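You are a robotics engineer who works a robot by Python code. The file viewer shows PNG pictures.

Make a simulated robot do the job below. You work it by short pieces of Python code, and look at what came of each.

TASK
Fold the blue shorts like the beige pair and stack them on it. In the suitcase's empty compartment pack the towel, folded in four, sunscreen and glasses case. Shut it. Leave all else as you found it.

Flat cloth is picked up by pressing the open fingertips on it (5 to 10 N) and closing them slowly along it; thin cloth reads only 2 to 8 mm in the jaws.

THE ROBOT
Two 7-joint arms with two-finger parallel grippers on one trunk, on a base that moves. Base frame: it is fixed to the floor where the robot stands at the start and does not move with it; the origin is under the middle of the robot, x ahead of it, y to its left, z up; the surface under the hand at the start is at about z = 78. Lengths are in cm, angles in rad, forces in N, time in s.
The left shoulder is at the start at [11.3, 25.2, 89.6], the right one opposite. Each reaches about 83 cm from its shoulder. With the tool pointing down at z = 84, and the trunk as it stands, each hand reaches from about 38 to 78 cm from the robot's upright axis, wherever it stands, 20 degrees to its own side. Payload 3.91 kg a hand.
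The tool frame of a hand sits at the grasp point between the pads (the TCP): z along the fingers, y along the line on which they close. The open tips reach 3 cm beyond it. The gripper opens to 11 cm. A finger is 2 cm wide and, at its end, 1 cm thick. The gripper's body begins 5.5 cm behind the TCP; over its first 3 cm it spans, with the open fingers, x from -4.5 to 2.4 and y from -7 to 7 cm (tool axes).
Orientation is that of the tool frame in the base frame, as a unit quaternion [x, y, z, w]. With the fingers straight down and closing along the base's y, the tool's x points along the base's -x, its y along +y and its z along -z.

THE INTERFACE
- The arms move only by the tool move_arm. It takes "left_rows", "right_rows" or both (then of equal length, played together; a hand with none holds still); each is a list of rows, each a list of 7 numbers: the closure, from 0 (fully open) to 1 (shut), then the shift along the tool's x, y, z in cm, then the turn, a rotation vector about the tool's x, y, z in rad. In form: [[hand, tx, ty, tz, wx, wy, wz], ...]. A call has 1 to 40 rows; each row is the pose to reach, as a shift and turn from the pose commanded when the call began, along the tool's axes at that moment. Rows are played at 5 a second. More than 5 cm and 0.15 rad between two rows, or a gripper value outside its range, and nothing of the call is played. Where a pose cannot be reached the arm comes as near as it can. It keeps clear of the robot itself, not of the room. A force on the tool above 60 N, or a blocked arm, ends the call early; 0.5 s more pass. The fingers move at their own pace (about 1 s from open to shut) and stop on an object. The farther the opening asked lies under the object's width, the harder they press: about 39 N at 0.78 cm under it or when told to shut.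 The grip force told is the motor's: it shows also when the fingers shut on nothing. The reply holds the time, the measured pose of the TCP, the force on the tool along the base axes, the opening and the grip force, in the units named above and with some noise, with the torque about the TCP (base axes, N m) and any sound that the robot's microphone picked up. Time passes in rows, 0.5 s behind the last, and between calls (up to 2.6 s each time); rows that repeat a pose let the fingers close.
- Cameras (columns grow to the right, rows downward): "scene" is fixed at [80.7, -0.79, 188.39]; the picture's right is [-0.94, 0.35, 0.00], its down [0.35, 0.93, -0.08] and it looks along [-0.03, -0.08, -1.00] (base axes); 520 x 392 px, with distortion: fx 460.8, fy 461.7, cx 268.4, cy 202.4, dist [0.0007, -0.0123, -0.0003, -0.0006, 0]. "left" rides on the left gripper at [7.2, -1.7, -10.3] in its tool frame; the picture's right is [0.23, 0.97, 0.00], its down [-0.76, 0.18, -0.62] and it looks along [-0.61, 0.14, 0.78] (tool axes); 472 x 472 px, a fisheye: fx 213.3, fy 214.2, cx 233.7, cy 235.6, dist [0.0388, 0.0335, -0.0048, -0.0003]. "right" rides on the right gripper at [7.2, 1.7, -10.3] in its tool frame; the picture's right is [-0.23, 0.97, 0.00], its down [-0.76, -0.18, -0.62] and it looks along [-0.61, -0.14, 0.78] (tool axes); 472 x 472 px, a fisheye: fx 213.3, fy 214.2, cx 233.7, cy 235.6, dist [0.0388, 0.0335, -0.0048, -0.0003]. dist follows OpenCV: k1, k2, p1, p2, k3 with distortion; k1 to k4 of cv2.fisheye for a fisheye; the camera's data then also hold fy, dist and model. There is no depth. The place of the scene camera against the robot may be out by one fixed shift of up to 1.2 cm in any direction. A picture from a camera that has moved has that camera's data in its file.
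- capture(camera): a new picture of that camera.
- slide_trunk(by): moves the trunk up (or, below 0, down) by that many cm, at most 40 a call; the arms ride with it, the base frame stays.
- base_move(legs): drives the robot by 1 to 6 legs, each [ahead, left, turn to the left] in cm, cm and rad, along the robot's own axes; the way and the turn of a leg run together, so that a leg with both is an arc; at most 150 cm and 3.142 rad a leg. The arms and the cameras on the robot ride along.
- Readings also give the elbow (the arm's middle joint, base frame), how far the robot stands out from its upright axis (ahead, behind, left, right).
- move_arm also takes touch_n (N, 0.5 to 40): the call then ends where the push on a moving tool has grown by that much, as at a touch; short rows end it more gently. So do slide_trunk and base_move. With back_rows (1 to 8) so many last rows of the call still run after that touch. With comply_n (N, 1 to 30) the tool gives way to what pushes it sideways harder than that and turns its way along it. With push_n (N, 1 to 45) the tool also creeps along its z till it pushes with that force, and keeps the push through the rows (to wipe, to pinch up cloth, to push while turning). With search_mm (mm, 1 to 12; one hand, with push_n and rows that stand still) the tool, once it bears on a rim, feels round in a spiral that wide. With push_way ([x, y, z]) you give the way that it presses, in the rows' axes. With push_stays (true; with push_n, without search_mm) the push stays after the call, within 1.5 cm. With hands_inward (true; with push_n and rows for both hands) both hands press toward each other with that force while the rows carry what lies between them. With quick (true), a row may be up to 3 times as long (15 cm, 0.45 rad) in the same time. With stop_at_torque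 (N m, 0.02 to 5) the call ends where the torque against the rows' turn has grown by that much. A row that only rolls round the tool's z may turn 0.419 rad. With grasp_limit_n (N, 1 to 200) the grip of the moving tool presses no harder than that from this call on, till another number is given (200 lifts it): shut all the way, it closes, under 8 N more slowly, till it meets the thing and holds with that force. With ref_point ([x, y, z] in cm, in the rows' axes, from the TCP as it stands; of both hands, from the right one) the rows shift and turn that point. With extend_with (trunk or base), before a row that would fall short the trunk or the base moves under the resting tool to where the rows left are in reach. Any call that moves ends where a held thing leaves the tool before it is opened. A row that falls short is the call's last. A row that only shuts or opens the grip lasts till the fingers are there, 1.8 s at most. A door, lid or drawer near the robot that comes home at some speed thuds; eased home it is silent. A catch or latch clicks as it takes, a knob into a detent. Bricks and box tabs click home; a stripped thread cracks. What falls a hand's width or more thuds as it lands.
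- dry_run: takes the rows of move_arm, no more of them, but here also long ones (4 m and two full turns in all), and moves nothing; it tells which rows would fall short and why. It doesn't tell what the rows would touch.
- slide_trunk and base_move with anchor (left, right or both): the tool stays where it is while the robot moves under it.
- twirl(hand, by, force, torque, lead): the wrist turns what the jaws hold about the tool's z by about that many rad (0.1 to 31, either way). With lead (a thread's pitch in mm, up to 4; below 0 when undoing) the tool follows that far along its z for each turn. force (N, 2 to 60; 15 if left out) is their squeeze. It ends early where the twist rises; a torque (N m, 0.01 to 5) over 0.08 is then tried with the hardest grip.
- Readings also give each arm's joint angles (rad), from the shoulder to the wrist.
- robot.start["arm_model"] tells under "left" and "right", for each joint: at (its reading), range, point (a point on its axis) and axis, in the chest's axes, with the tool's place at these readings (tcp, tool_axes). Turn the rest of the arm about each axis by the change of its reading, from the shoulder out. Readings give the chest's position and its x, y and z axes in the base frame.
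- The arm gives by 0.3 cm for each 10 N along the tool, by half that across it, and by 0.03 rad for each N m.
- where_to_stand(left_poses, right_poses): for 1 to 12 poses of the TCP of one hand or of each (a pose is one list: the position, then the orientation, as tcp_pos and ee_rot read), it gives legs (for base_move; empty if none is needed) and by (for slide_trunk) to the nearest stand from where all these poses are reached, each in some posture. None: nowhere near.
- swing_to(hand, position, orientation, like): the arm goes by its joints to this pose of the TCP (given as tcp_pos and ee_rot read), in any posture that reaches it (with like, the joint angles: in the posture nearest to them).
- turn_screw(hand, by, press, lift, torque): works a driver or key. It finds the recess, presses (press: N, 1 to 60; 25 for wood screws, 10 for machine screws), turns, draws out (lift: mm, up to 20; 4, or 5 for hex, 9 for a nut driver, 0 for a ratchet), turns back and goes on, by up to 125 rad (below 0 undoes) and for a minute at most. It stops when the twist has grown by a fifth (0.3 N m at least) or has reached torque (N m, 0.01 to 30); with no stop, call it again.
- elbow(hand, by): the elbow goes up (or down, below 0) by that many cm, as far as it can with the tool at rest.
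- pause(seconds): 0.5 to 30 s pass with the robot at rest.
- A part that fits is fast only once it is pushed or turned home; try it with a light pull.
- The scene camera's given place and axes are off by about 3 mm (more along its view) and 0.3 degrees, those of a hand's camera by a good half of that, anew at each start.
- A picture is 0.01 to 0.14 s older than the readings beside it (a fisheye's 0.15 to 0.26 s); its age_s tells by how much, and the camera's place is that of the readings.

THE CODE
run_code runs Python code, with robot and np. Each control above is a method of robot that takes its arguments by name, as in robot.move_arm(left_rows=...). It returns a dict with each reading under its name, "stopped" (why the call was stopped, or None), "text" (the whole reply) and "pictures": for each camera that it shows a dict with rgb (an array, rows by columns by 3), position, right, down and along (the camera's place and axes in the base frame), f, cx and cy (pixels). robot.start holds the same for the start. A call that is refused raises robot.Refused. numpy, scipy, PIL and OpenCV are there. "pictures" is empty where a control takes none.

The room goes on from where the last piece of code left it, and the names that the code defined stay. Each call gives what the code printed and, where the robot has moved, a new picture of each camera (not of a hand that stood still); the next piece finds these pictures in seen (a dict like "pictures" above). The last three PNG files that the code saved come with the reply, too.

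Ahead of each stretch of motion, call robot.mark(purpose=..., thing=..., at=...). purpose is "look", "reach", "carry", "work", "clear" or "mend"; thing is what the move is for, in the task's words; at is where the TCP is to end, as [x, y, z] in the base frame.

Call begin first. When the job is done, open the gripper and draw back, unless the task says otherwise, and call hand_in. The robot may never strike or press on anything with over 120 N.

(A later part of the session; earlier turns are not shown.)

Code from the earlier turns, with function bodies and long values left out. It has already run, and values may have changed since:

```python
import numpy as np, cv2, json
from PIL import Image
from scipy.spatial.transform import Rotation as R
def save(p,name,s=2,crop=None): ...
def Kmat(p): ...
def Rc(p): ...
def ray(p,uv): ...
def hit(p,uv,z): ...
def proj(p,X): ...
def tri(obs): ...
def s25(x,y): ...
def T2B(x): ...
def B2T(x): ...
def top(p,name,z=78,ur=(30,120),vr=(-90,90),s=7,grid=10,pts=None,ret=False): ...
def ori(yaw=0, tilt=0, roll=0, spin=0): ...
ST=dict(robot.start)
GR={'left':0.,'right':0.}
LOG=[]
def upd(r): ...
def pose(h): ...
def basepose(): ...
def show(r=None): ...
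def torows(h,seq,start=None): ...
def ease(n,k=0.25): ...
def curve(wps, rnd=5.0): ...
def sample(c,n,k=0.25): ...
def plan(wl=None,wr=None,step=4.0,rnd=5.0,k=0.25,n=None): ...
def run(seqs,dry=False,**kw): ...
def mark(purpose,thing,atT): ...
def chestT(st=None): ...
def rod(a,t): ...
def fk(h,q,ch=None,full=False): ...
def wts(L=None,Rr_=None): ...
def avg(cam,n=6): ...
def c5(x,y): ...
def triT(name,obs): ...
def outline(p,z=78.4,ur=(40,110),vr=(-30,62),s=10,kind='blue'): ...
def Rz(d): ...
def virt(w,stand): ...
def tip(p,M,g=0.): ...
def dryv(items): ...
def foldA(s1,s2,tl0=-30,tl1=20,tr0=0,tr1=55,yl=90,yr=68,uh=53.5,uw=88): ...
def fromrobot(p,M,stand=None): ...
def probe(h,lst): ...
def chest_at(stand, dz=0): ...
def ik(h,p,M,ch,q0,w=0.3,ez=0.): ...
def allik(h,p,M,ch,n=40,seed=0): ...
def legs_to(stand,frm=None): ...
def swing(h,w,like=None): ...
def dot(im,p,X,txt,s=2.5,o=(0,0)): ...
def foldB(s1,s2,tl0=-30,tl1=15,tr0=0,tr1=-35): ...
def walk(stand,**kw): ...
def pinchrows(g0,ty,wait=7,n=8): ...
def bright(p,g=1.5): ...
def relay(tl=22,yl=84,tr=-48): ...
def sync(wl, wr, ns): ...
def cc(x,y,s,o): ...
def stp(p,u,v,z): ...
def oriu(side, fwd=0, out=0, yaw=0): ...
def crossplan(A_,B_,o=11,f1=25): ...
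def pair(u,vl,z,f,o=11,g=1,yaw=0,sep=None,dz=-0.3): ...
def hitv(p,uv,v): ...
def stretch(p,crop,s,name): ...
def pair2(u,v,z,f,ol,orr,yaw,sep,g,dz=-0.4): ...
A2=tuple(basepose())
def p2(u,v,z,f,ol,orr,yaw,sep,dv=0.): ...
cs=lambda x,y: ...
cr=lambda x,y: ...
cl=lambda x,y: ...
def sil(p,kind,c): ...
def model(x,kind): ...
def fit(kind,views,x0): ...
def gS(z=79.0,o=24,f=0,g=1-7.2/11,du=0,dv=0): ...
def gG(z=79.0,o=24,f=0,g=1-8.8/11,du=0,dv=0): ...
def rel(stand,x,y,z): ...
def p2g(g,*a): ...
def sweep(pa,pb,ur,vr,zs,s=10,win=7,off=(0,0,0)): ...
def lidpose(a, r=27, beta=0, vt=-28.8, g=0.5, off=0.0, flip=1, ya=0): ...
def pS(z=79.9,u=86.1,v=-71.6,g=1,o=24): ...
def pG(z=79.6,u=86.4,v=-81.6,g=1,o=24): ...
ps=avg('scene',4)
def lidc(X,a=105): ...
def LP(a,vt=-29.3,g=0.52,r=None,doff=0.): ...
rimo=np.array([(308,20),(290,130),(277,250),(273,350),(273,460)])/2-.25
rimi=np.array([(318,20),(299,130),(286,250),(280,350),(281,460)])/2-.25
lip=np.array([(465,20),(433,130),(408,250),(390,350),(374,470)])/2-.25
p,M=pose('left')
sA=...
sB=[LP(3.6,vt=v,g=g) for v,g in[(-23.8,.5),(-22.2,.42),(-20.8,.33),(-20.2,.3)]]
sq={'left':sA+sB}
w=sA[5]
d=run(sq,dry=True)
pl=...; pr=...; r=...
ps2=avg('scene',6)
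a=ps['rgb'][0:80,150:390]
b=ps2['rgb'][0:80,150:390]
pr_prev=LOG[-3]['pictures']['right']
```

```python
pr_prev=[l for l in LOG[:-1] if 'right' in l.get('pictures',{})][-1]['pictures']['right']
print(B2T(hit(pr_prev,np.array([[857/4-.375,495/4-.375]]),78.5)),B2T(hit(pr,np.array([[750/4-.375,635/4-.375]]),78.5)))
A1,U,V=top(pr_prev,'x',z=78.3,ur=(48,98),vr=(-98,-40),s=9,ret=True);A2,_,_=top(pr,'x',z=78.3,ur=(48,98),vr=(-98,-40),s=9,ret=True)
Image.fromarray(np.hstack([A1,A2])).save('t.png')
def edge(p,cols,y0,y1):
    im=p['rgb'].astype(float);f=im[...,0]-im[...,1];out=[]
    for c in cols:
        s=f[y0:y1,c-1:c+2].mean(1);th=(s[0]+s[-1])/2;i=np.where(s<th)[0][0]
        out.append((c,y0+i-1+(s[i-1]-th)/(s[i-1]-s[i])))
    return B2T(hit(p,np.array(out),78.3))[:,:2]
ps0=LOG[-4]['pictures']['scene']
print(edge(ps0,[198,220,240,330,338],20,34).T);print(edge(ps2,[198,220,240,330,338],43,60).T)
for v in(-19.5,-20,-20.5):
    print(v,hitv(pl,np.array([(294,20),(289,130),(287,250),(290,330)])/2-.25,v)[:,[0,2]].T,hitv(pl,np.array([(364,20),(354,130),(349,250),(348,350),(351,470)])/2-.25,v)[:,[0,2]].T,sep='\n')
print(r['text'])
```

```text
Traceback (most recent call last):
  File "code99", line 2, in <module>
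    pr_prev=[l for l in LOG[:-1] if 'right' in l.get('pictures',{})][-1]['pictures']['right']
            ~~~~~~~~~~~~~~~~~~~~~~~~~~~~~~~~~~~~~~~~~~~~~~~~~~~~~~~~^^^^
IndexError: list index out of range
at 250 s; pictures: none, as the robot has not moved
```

```python
off=np.array([46.03,-87.53,100.82])-pose('right')[0]
print(B2T(hit(pr,np.array([[857/4-.375,495/4-.375]]),78.5))+off,B2T(hit(pr,np.array([[750/4-.375,635/4-.375]]),78.5)))
def edge(p,cols,y0,y1):
    im=p['rgb'].astype(float);f=im[...,0]-im[...,1];out=[]
    for c in cols:
        s=f[y0:y1,c-1:c+2].mean(1);th=(s[0]+s[-1])/2;i=np.where(s<th)[0][0]
        out.append((c,y0+i-1+(s[i-1]-th)/(s[i-1]-s[i])))
    return B2T(hit(p,np.array(out),78.3))[:,:2]
E0=edge(ps,[198,220,240,330,338],20,31);print(E0.T);print(edge(ps2,[198,220,240,330,338],43,60).T)
for v in(-19.5,-20,-20.5):
    print(v,hitv(pl,np.array([(294,20),(289,130),(287,250),(290,330)])/2-.25,v)[:,[0,2]].T,hitv(pl,np.array([(364,20),(354,130),(349,250),(348,350),(351,470)])/2-.25,v)[:,[0,2]].T,sep='\n')
print(r['text'])
```

```text
[[ 57.13 -89.88  78.61]] [[ 55.33 -83.27  78.5 ]]
[[ 93.36  87.91  82.96  60.64  58.68]
 [-25.86 -25.85 -25.68 -27.03 -25.34]]
[[ 93.29  87.86  82.93  60.74  58.77]
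 [-20.09 -19.91 -19.87 -19.14 -19.13]]
-19.5
[[76.61 74.71 72.05 69.63]
 [88.87 88.85 88.77 88.72]]
[[76.74 74.87 72.29 69.24 62.84]
 [89.99 90.05 90.17 90.29 90.53]]
-20
[[76.56 74.54 71.72 69.15]
 [88.69 88.67 88.59 88.53]]
[[76.69 74.71 71.96 68.73 61.93]
 [89.88 89.95 90.07 90.2  90.46]]
-20.5
[[76.5  74.37 71.38 68.66]
 [88.52 88.49 88.4  88.34]]
[[76.64 74.55 71.64 68.22 61.03]
 [89.78 89.84 89.97 90.11 90.39]]
clock: 250.1
left_tcp_pos: [56.54, -40.53, 94.22]
left_ee_rot: [0.646, -0.235, -0.261, 0.677]
left_wrist_force: [-5.1, -17.7, 47.4]
left_moment: [-1.21, -0.15, -0.44]
left_width: 7.13
left_finger_force: 0.0
left_joint angles: [1.527, 1.993, -1.58, 1.953, 0.127, 1.531, -0.614]
left_elbow: [49.91, -10.2, 111.0]
right_tcp_pos: [12.51, -98.24, 100.71]
right_ee_rot: [0.908, -0.382, 0.162, 0.065]
right_wrist_force: [-0.1, 0.2, -0.2]
right_moment: [-0.03, -0.01, 0.01]
right_width: 7.63
right_finger_force: 0.1
right_joint angles: [2.651, 1.227, -1.593, 2.342, -1.44, 1.6, 1.061]
right_elbow: [-21.09, -99.72, 111.3]
left joints allow a turn about the tool's z of: [3.142, -4.538]
trunk travel left (down, up): [-30.9, 20.6]
robot x, y, heading: [7.69, -47.9, -0.856]
stands out: [47.0, 32.0, 66.0, 62.0]
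chest position: [11.41, -52.94, 105.75]
chest axes: [[0.549, -0.6322, -0.5467], [0.7566, 0.6539, 0.0036], [0.3553, -0.4156, 0.8373]]
at 250 s; pictures: none, as the robot has not moved
```

```python
cmd=sB[-1]
e=ease(10,.4)
sq=[LP(3.6,vt=-20.6,g=.40),LP(3.6,vt=-21.2,g=.475)]+[LP(3.6,vt=-21.2-7.0*t,g=.475) for t in e]
rows=torows('left',sq,start=(cmd[0],cmd[1]))
print(np.round(rows,2)[[0,1,-1]])
mark('mend','suitcase',sq[-1][0])
r=upd(robot.move_arm(left_rows=rows));GR['left']=sq[-1][2];cmd=sq[-1];show(r)
ps2=avg('scene',6);save(np.vstack([ps['rgb'][0:80,150:390],ps2['rgb'][0:80,150:390]]),'s.png',4)
pl=avg('left',4);save(pl,'l.png',2);pr=avg('right',4);save(pr,'r.png',4,(0,0,240,340))
```

```text
[[0.4  0.14 0.   0.38 0.   0.   0.  ]
 [0.48 0.34 0.   0.94 0.   0.   0.  ]
 [0.48 2.74 0.   7.52 0.   0.   0.  ]]
stopped: None clock 253.0
left T [ 67.3  -24.7   93.38] z [-0.33 -0.94  0.  ] y [ 0.05 -0.01  1.  ] F [-0.14 16.8  29.  ] w 5.44 g 0.0 q [ 1.55  1.93 -1.54  2.1   0.11  1.26 -0.54] elb [ 52.12   7.53 109.79]
right T [ 45.89 -87.41 100.91] z [ 0.31 -0.15 -0.94] y [-0.43 -0.9  -0.  ] F [-0.29  0.21  0.  ] w 7.63 g 0.0 q [ 2.65  1.23 -1.6   2.34 -1.44  1.6   1.06] elb [  14.8  -100.82  111.5 ]
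base [ 23.84 -42.24 -28.63] chest [ 29.08 -45.29 105.89] trunk [-30.9, 20.6] out [47.0, 32.0, 63.0, 62.0]
  > left joints allow a turn about the tool's z of: [3.142, -4.538]
at 253 s; pictures: scene, right, left, s.png, l.png, r.png
```

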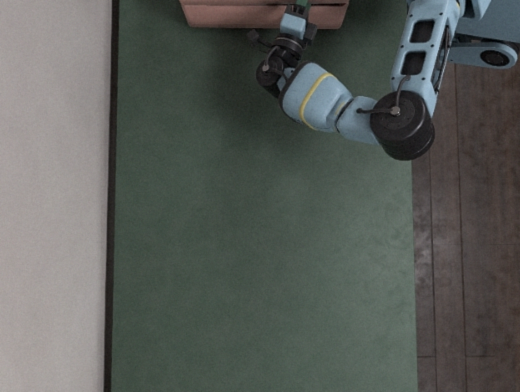

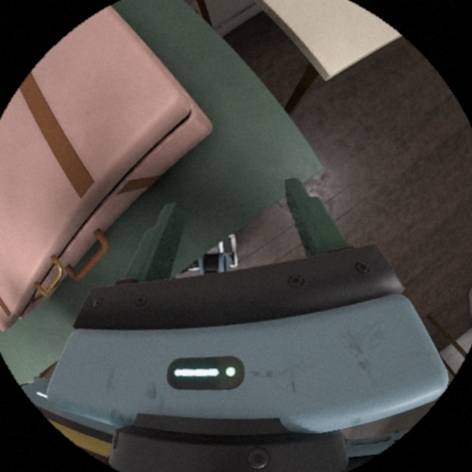

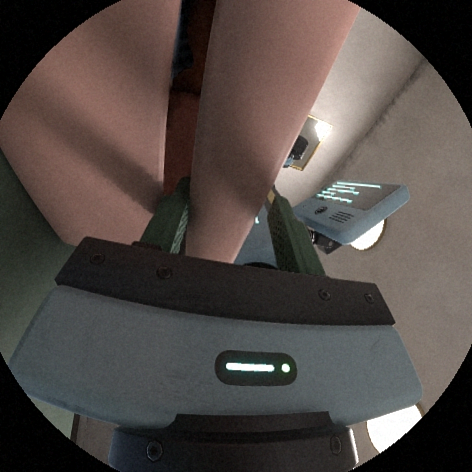

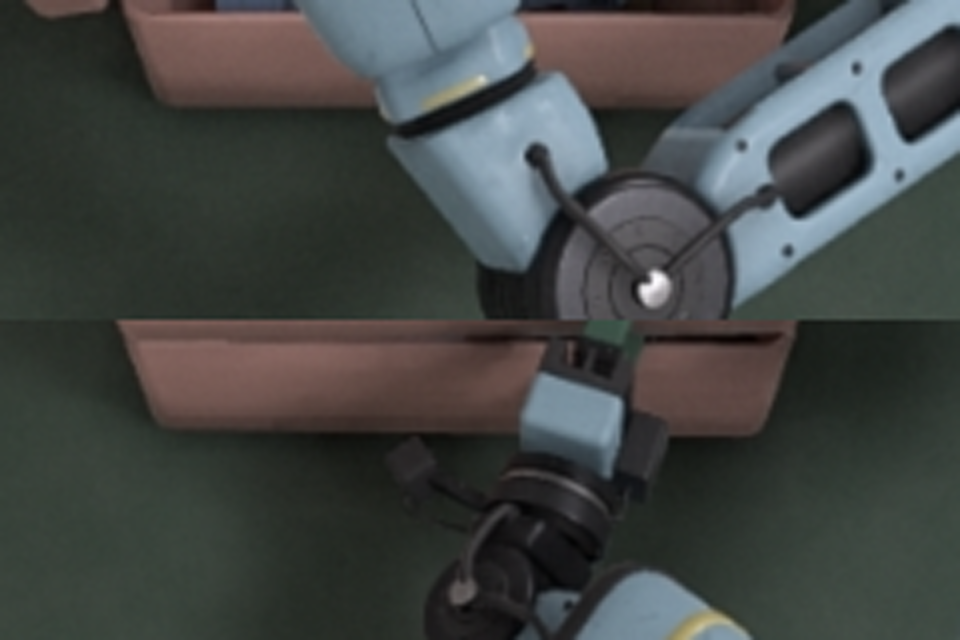

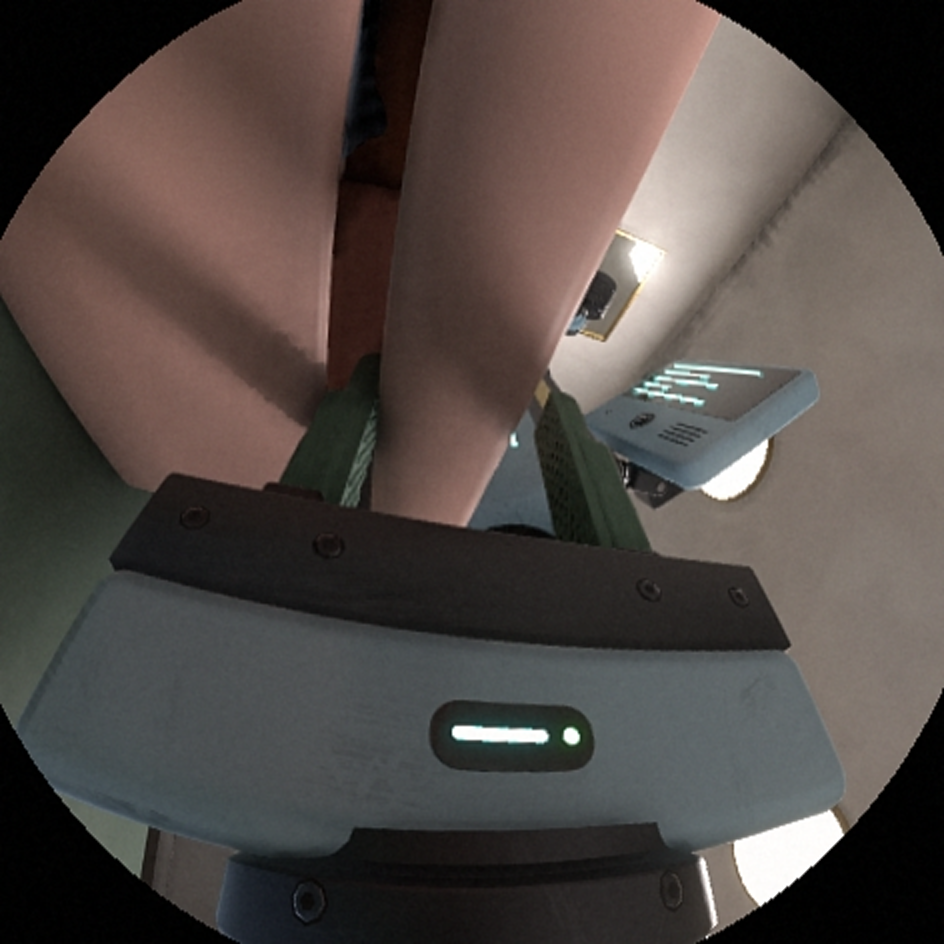

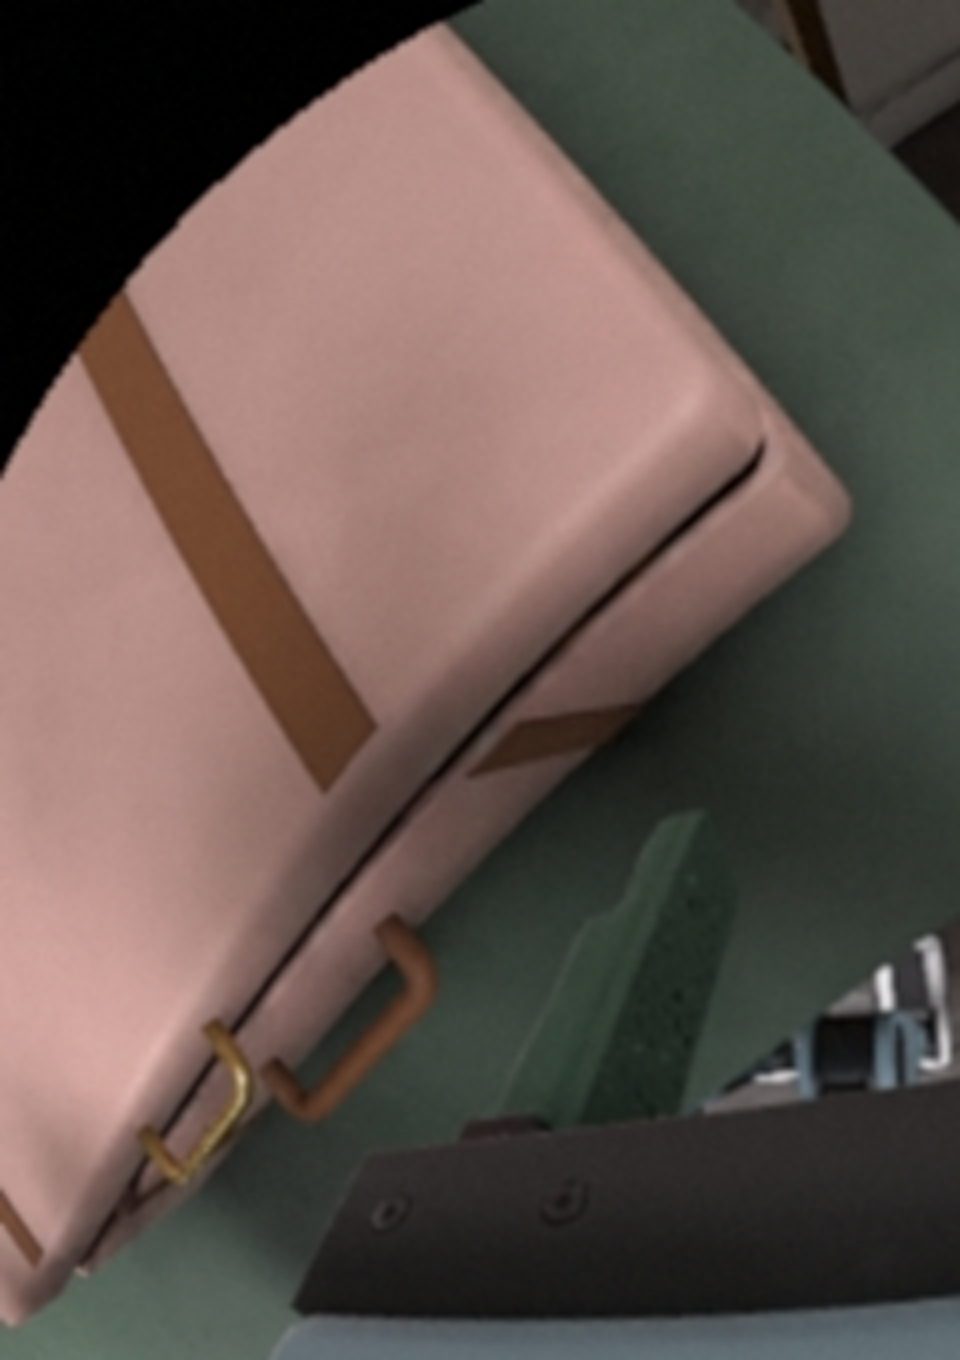

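```python
sq=[LP(4.5,vt=-27.8,g=.50),LP(5.6,vt=-27.45,g=.52),LP(6.1,vt=-27.3,g=.52)]
rows=torows('left',sq,start=(cmd[0],cmd[1]))
mark('mend','suitcase lid',sq[-1][0])
r=upd(robot.move_arm(left_rows=rows));GR['left']=sq[-1][2];cmd=sq[-1];show(r)
F=B2T(ST['left_wrist_force'])
if F[2]<1.0 and abs(F[1])<4:
    sq=[LP(a,vt=v,g=.52) for a,v in[(6.05,-27.0),(5.9,-26.6),(5.6,-26.2),(5.3,-25.85),(5.1,-25.55),(5.0,-25.25),(5.0,-24.9),(5.0,-24.4),(5.0,-23.9)]]
    rows=torows('left',sq,start=(cmd[0],cmd[1]))
    mark('work','suitcase lid',sq[-1][0])
    r=upd(robot.move_arm(left_rows=rows,touch_n=5.5));cmd=sq[-1];show(r)
ps2=avg('scene',6);save(np.vstack([ps['rgb'][0:80,150:390],ps2['rgb'][0:80,150:390]]),'s.png',4)
pl=avg('left',4);save(pl,'l.png',2);pr=avg('right',4);save(pr,'r.png',4,(0,0,240,340))
```

```text
stopped: None clock 254.1
left T [ 67.51 -24.64  93.62] z [-0.33 -0.94  0.03] y [ 0.1  -0.    0.99] F [-0.12 -3.99 -6.1 ] w 5.38 g 3.3 q [ 1.54  1.93 -1.54  2.09  0.13  1.29 -0.51] elb [ 52.23   7.51 109.81]
right T [ 46.05 -87.57 100.85] z [ 0.31 -0.15 -0.94] y [-0.43 -0.9  -0.  ] F [-0.39  0.18  0.1 ] w 7.63 g 0.1 q [ 2.65  1.23 -1.59  2.34 -1.44  1.6   1.06] elb [  14.8  -100.82  111.5 ]
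base [ 23.83 -42.27 -28.75] chest [ 29.28 -45.45 105.87] trunk [-30.9, 20.6] out [47.0, 31.0, 64.0, 62.0]
  > left joints allow a turn about the tool's z of: [3.142, -4.538]
stopped: None clock 256.6
left T [ 67.45 -21.06  93.23] z [-0.34 -0.94  0.03] y [ 0.09 -0.    1.  ] F [0.79 0.18 0.5 ] w 5.31 g 0.1 q [ 1.53  1.96 -1.57  2.02  0.12  1.41 -0.55] elb [ 51.22   7.65 110.6 ]
right T [ 46.04 -87.53 100.82] z [ 0.31 -0.15 -0.94] y [-0.43 -0.9  -0.  ] F [-0.33  0.31  0.  ] w 7.63 g 0.0 q [ 2.65  1.23 -1.6   2.34 -1.44  1.6   1.06] elb [  14.8  -100.82  111.5 ]
base [ 23.84 -42.25 -28.75] chest [ 29.25 -45.41 105.88] trunk [-30.9, 20.6] out [47.0, 31.0, 65.0, 62.0]
  > left joints allow a turn about the tool's z of: [3.142, -4.538]
  > heard: thud
at 257 s; pictures: scene, left, s.png, l.png, r.png
```

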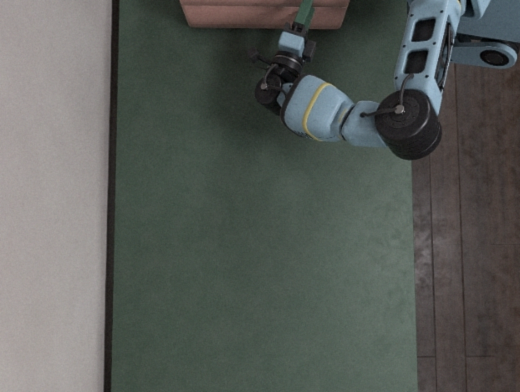

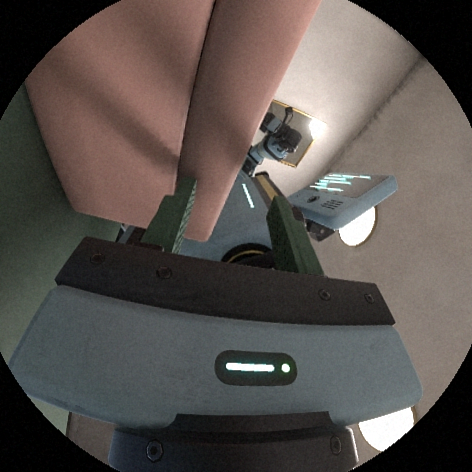

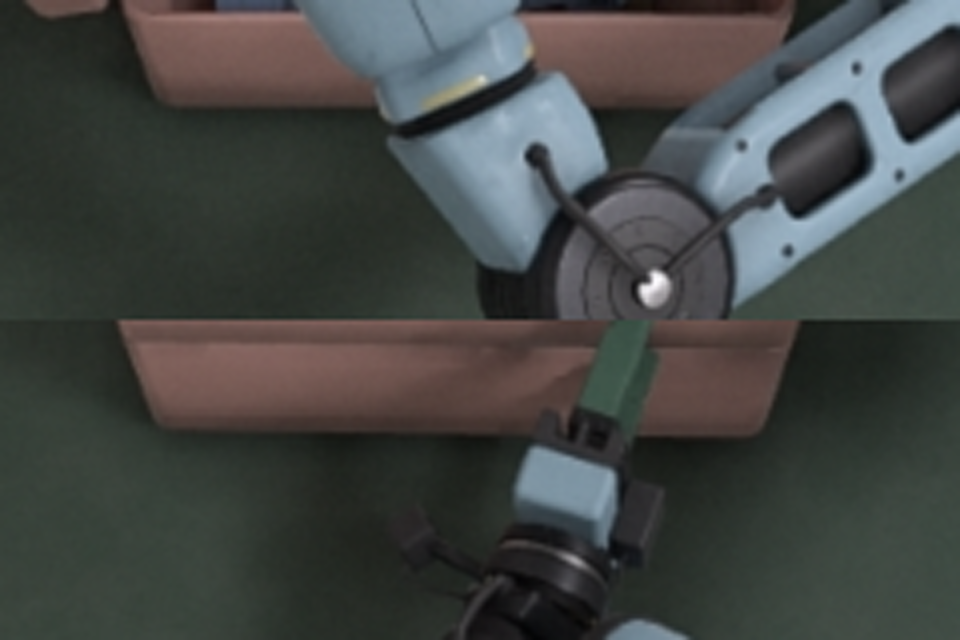

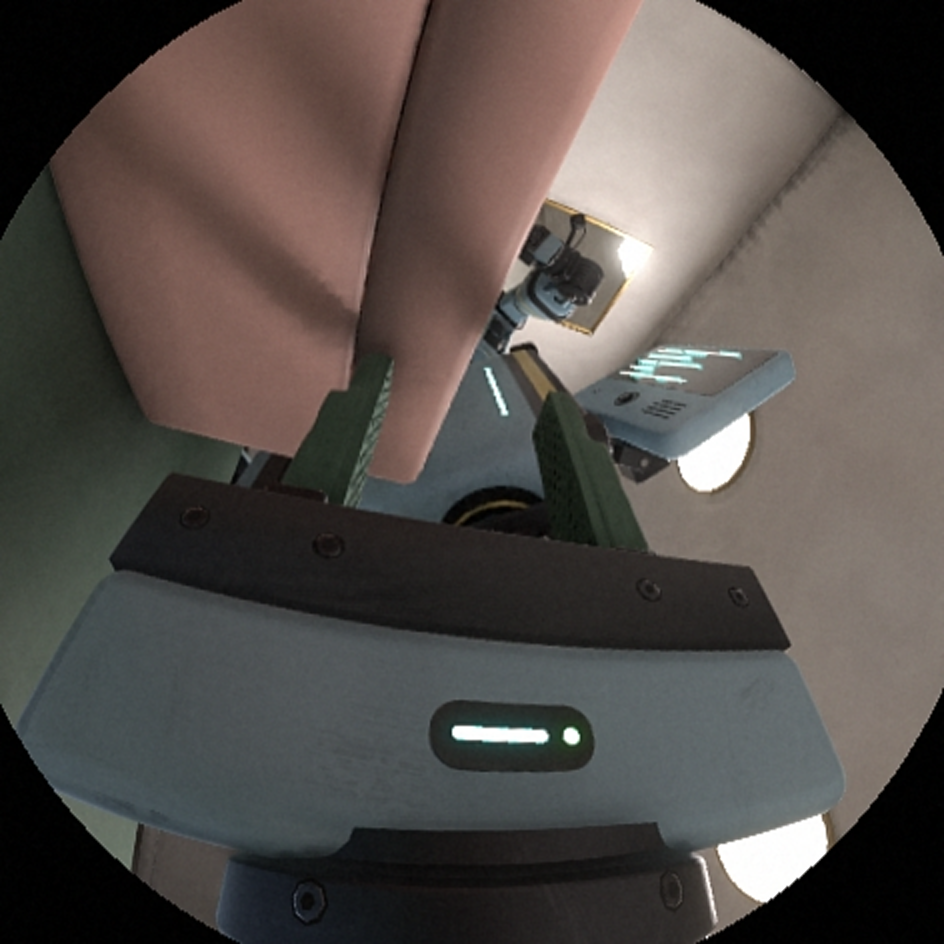

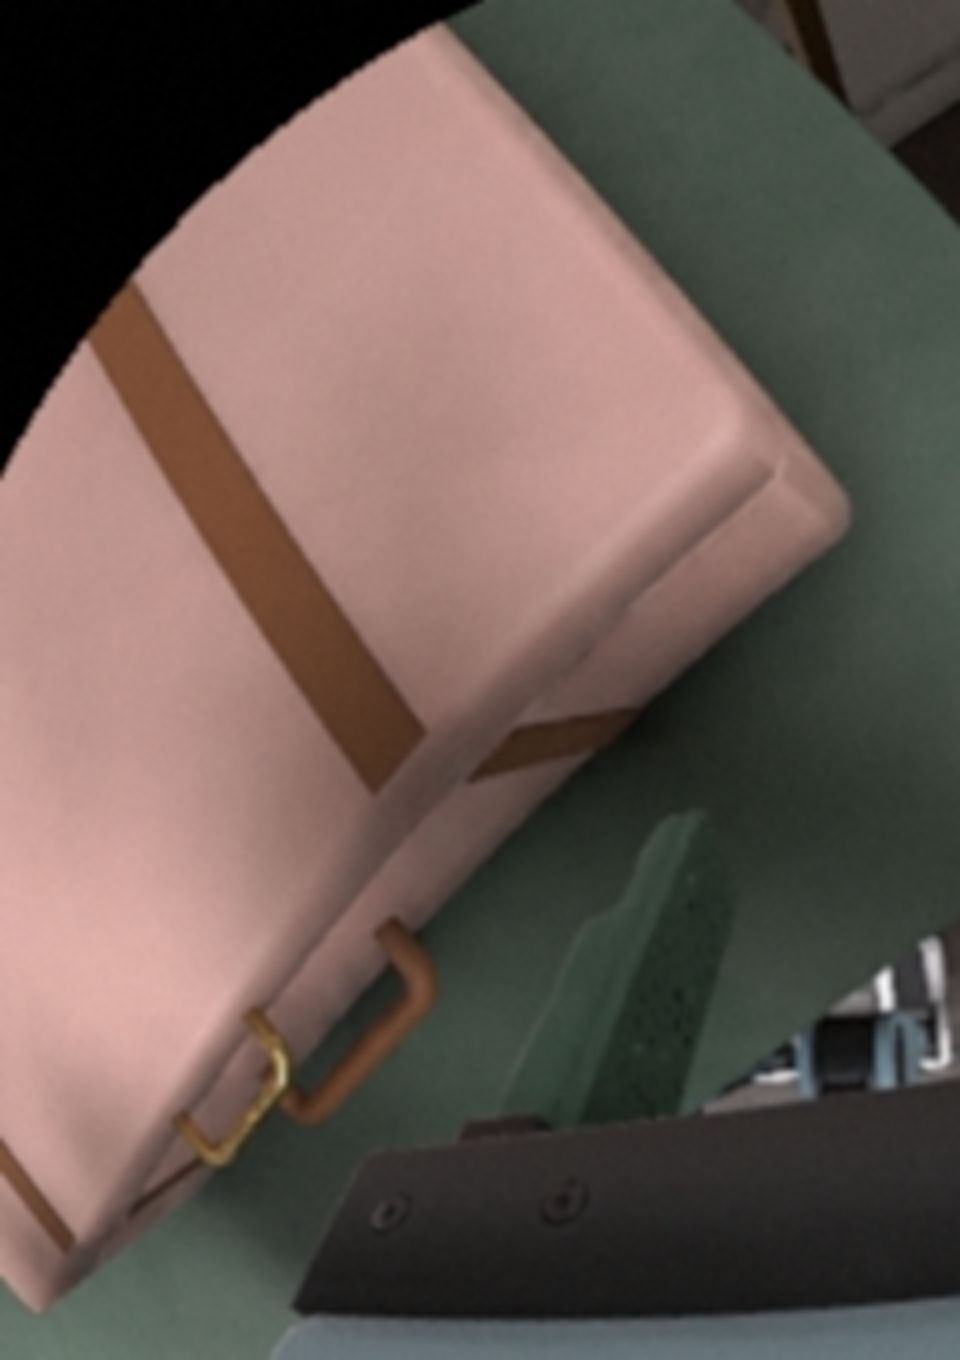

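```python
p,M=pose('left');GR['left']=0.52
M2=R.from_euler('x',12,degrees=True).as_matrix()@M
wl=[(p+[0,5,1.5],M,.3),(p+[-5,12,8],M2,0.)]
sq=plan(wl,None,step=3.5)
d=run(sq,dry=True)
if 'every row' in d['text']:
    mark('clear','suitcase lid',wl[-1][0])
    r=run(sq);show(r)
ps2=avg('scene',6);save(np.vstack([ps['rgb'][0:80,150:390],ps2['rgb'][0:80,150:390]]),'s.png',4)
print(edge(ps,[198,220,338],20,31).T);print(edge(ps2,[198,220,338],22,34).T)
pl=avg('left',4);save(pl,'l.png',2)
```

```text
every row is in reach
stopped: None clock 258.1
left T [ 62.34  -9.02 101.29] z [-0.34 -0.93 -0.17] y [ 0.09 -0.21  0.97] F [1.29 0.26 0.6 ] w 10.96 g 0.2 q [ 1.49  2.34 -1.45  1.92  0.03  1.77 -0.39] elb [ 41.14   6.47 117.9 ]
right T [ 46.04 -87.53 100.81] z [ 0.31 -0.15 -0.94] y [-0.43 -0.9  -0.  ] F [-0.36  0.4   0.  ] w 7.63 g 0.0 q [ 2.65  1.23 -1.59  2.34 -1.44  1.6   1.06] elb [  14.81 -100.83  111.4 ]
base [ 23.83 -42.26 -28.75] chest [ 29.28 -45.43 105.78] trunk [-30.9, 20.6] out [47.0, 31.0, 71.0, 62.0]
  > left joints allow a turn about the tool's z of: [3.665, -4.363]
[[ 93.36  87.91  58.68]
 [-25.86 -25.85 -25.34]]
[[ 93.36  87.91  58.67]
 [-25.64 -25.54 -26.4 ]]
at 258 s; pictures: scene, left, s.png, l.png
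```

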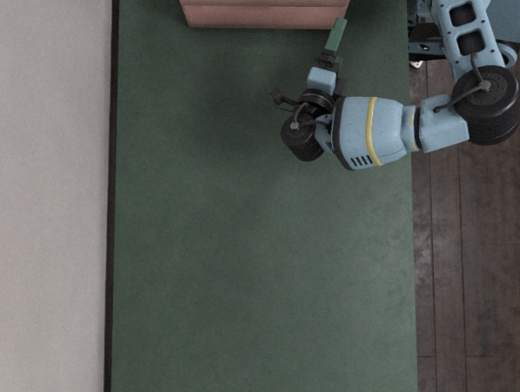

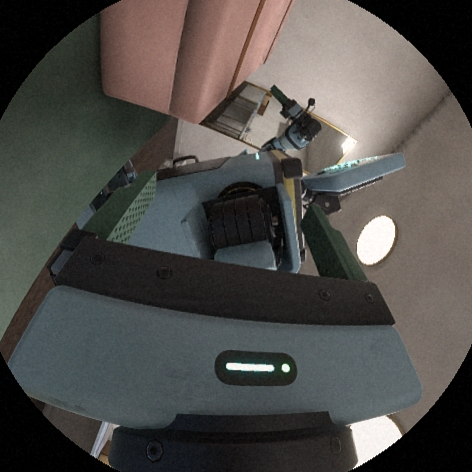

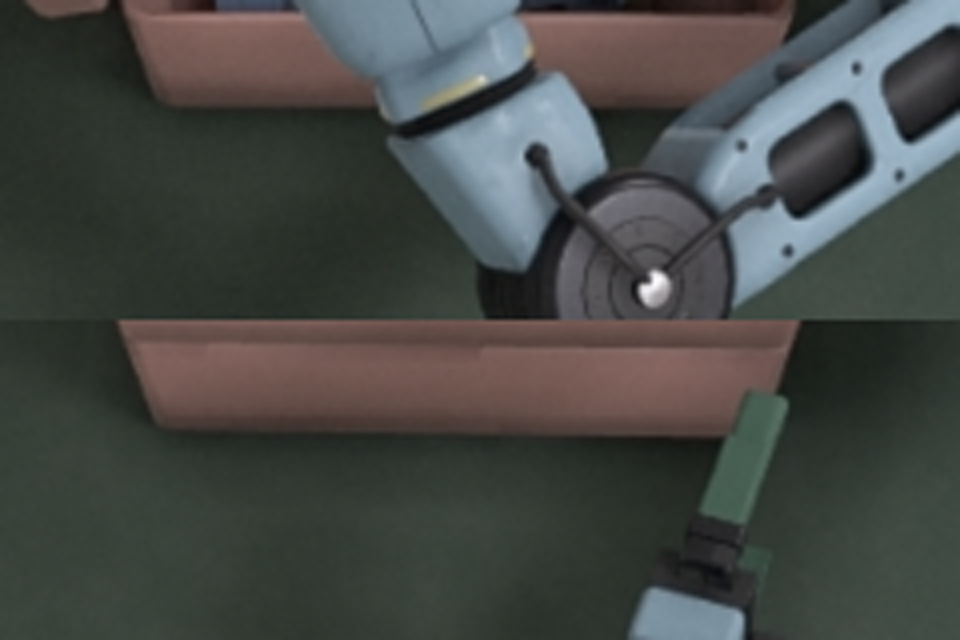

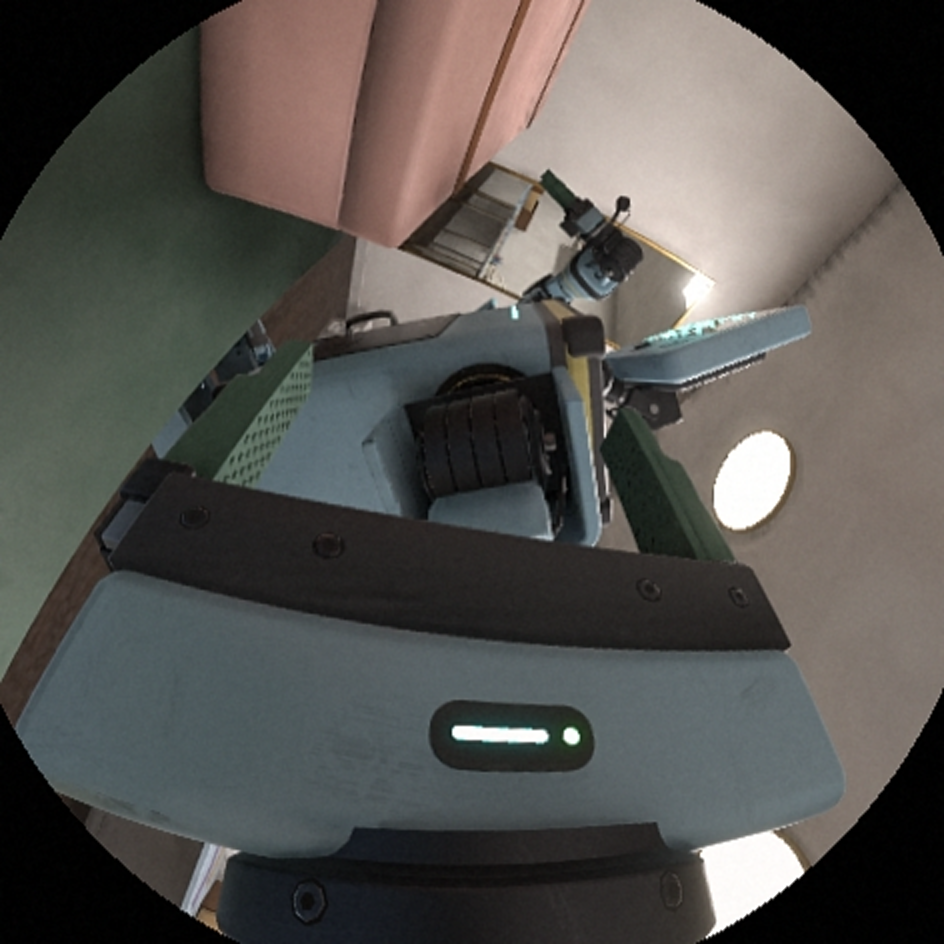

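Request:
hand_in()

```text
Handed in.
```

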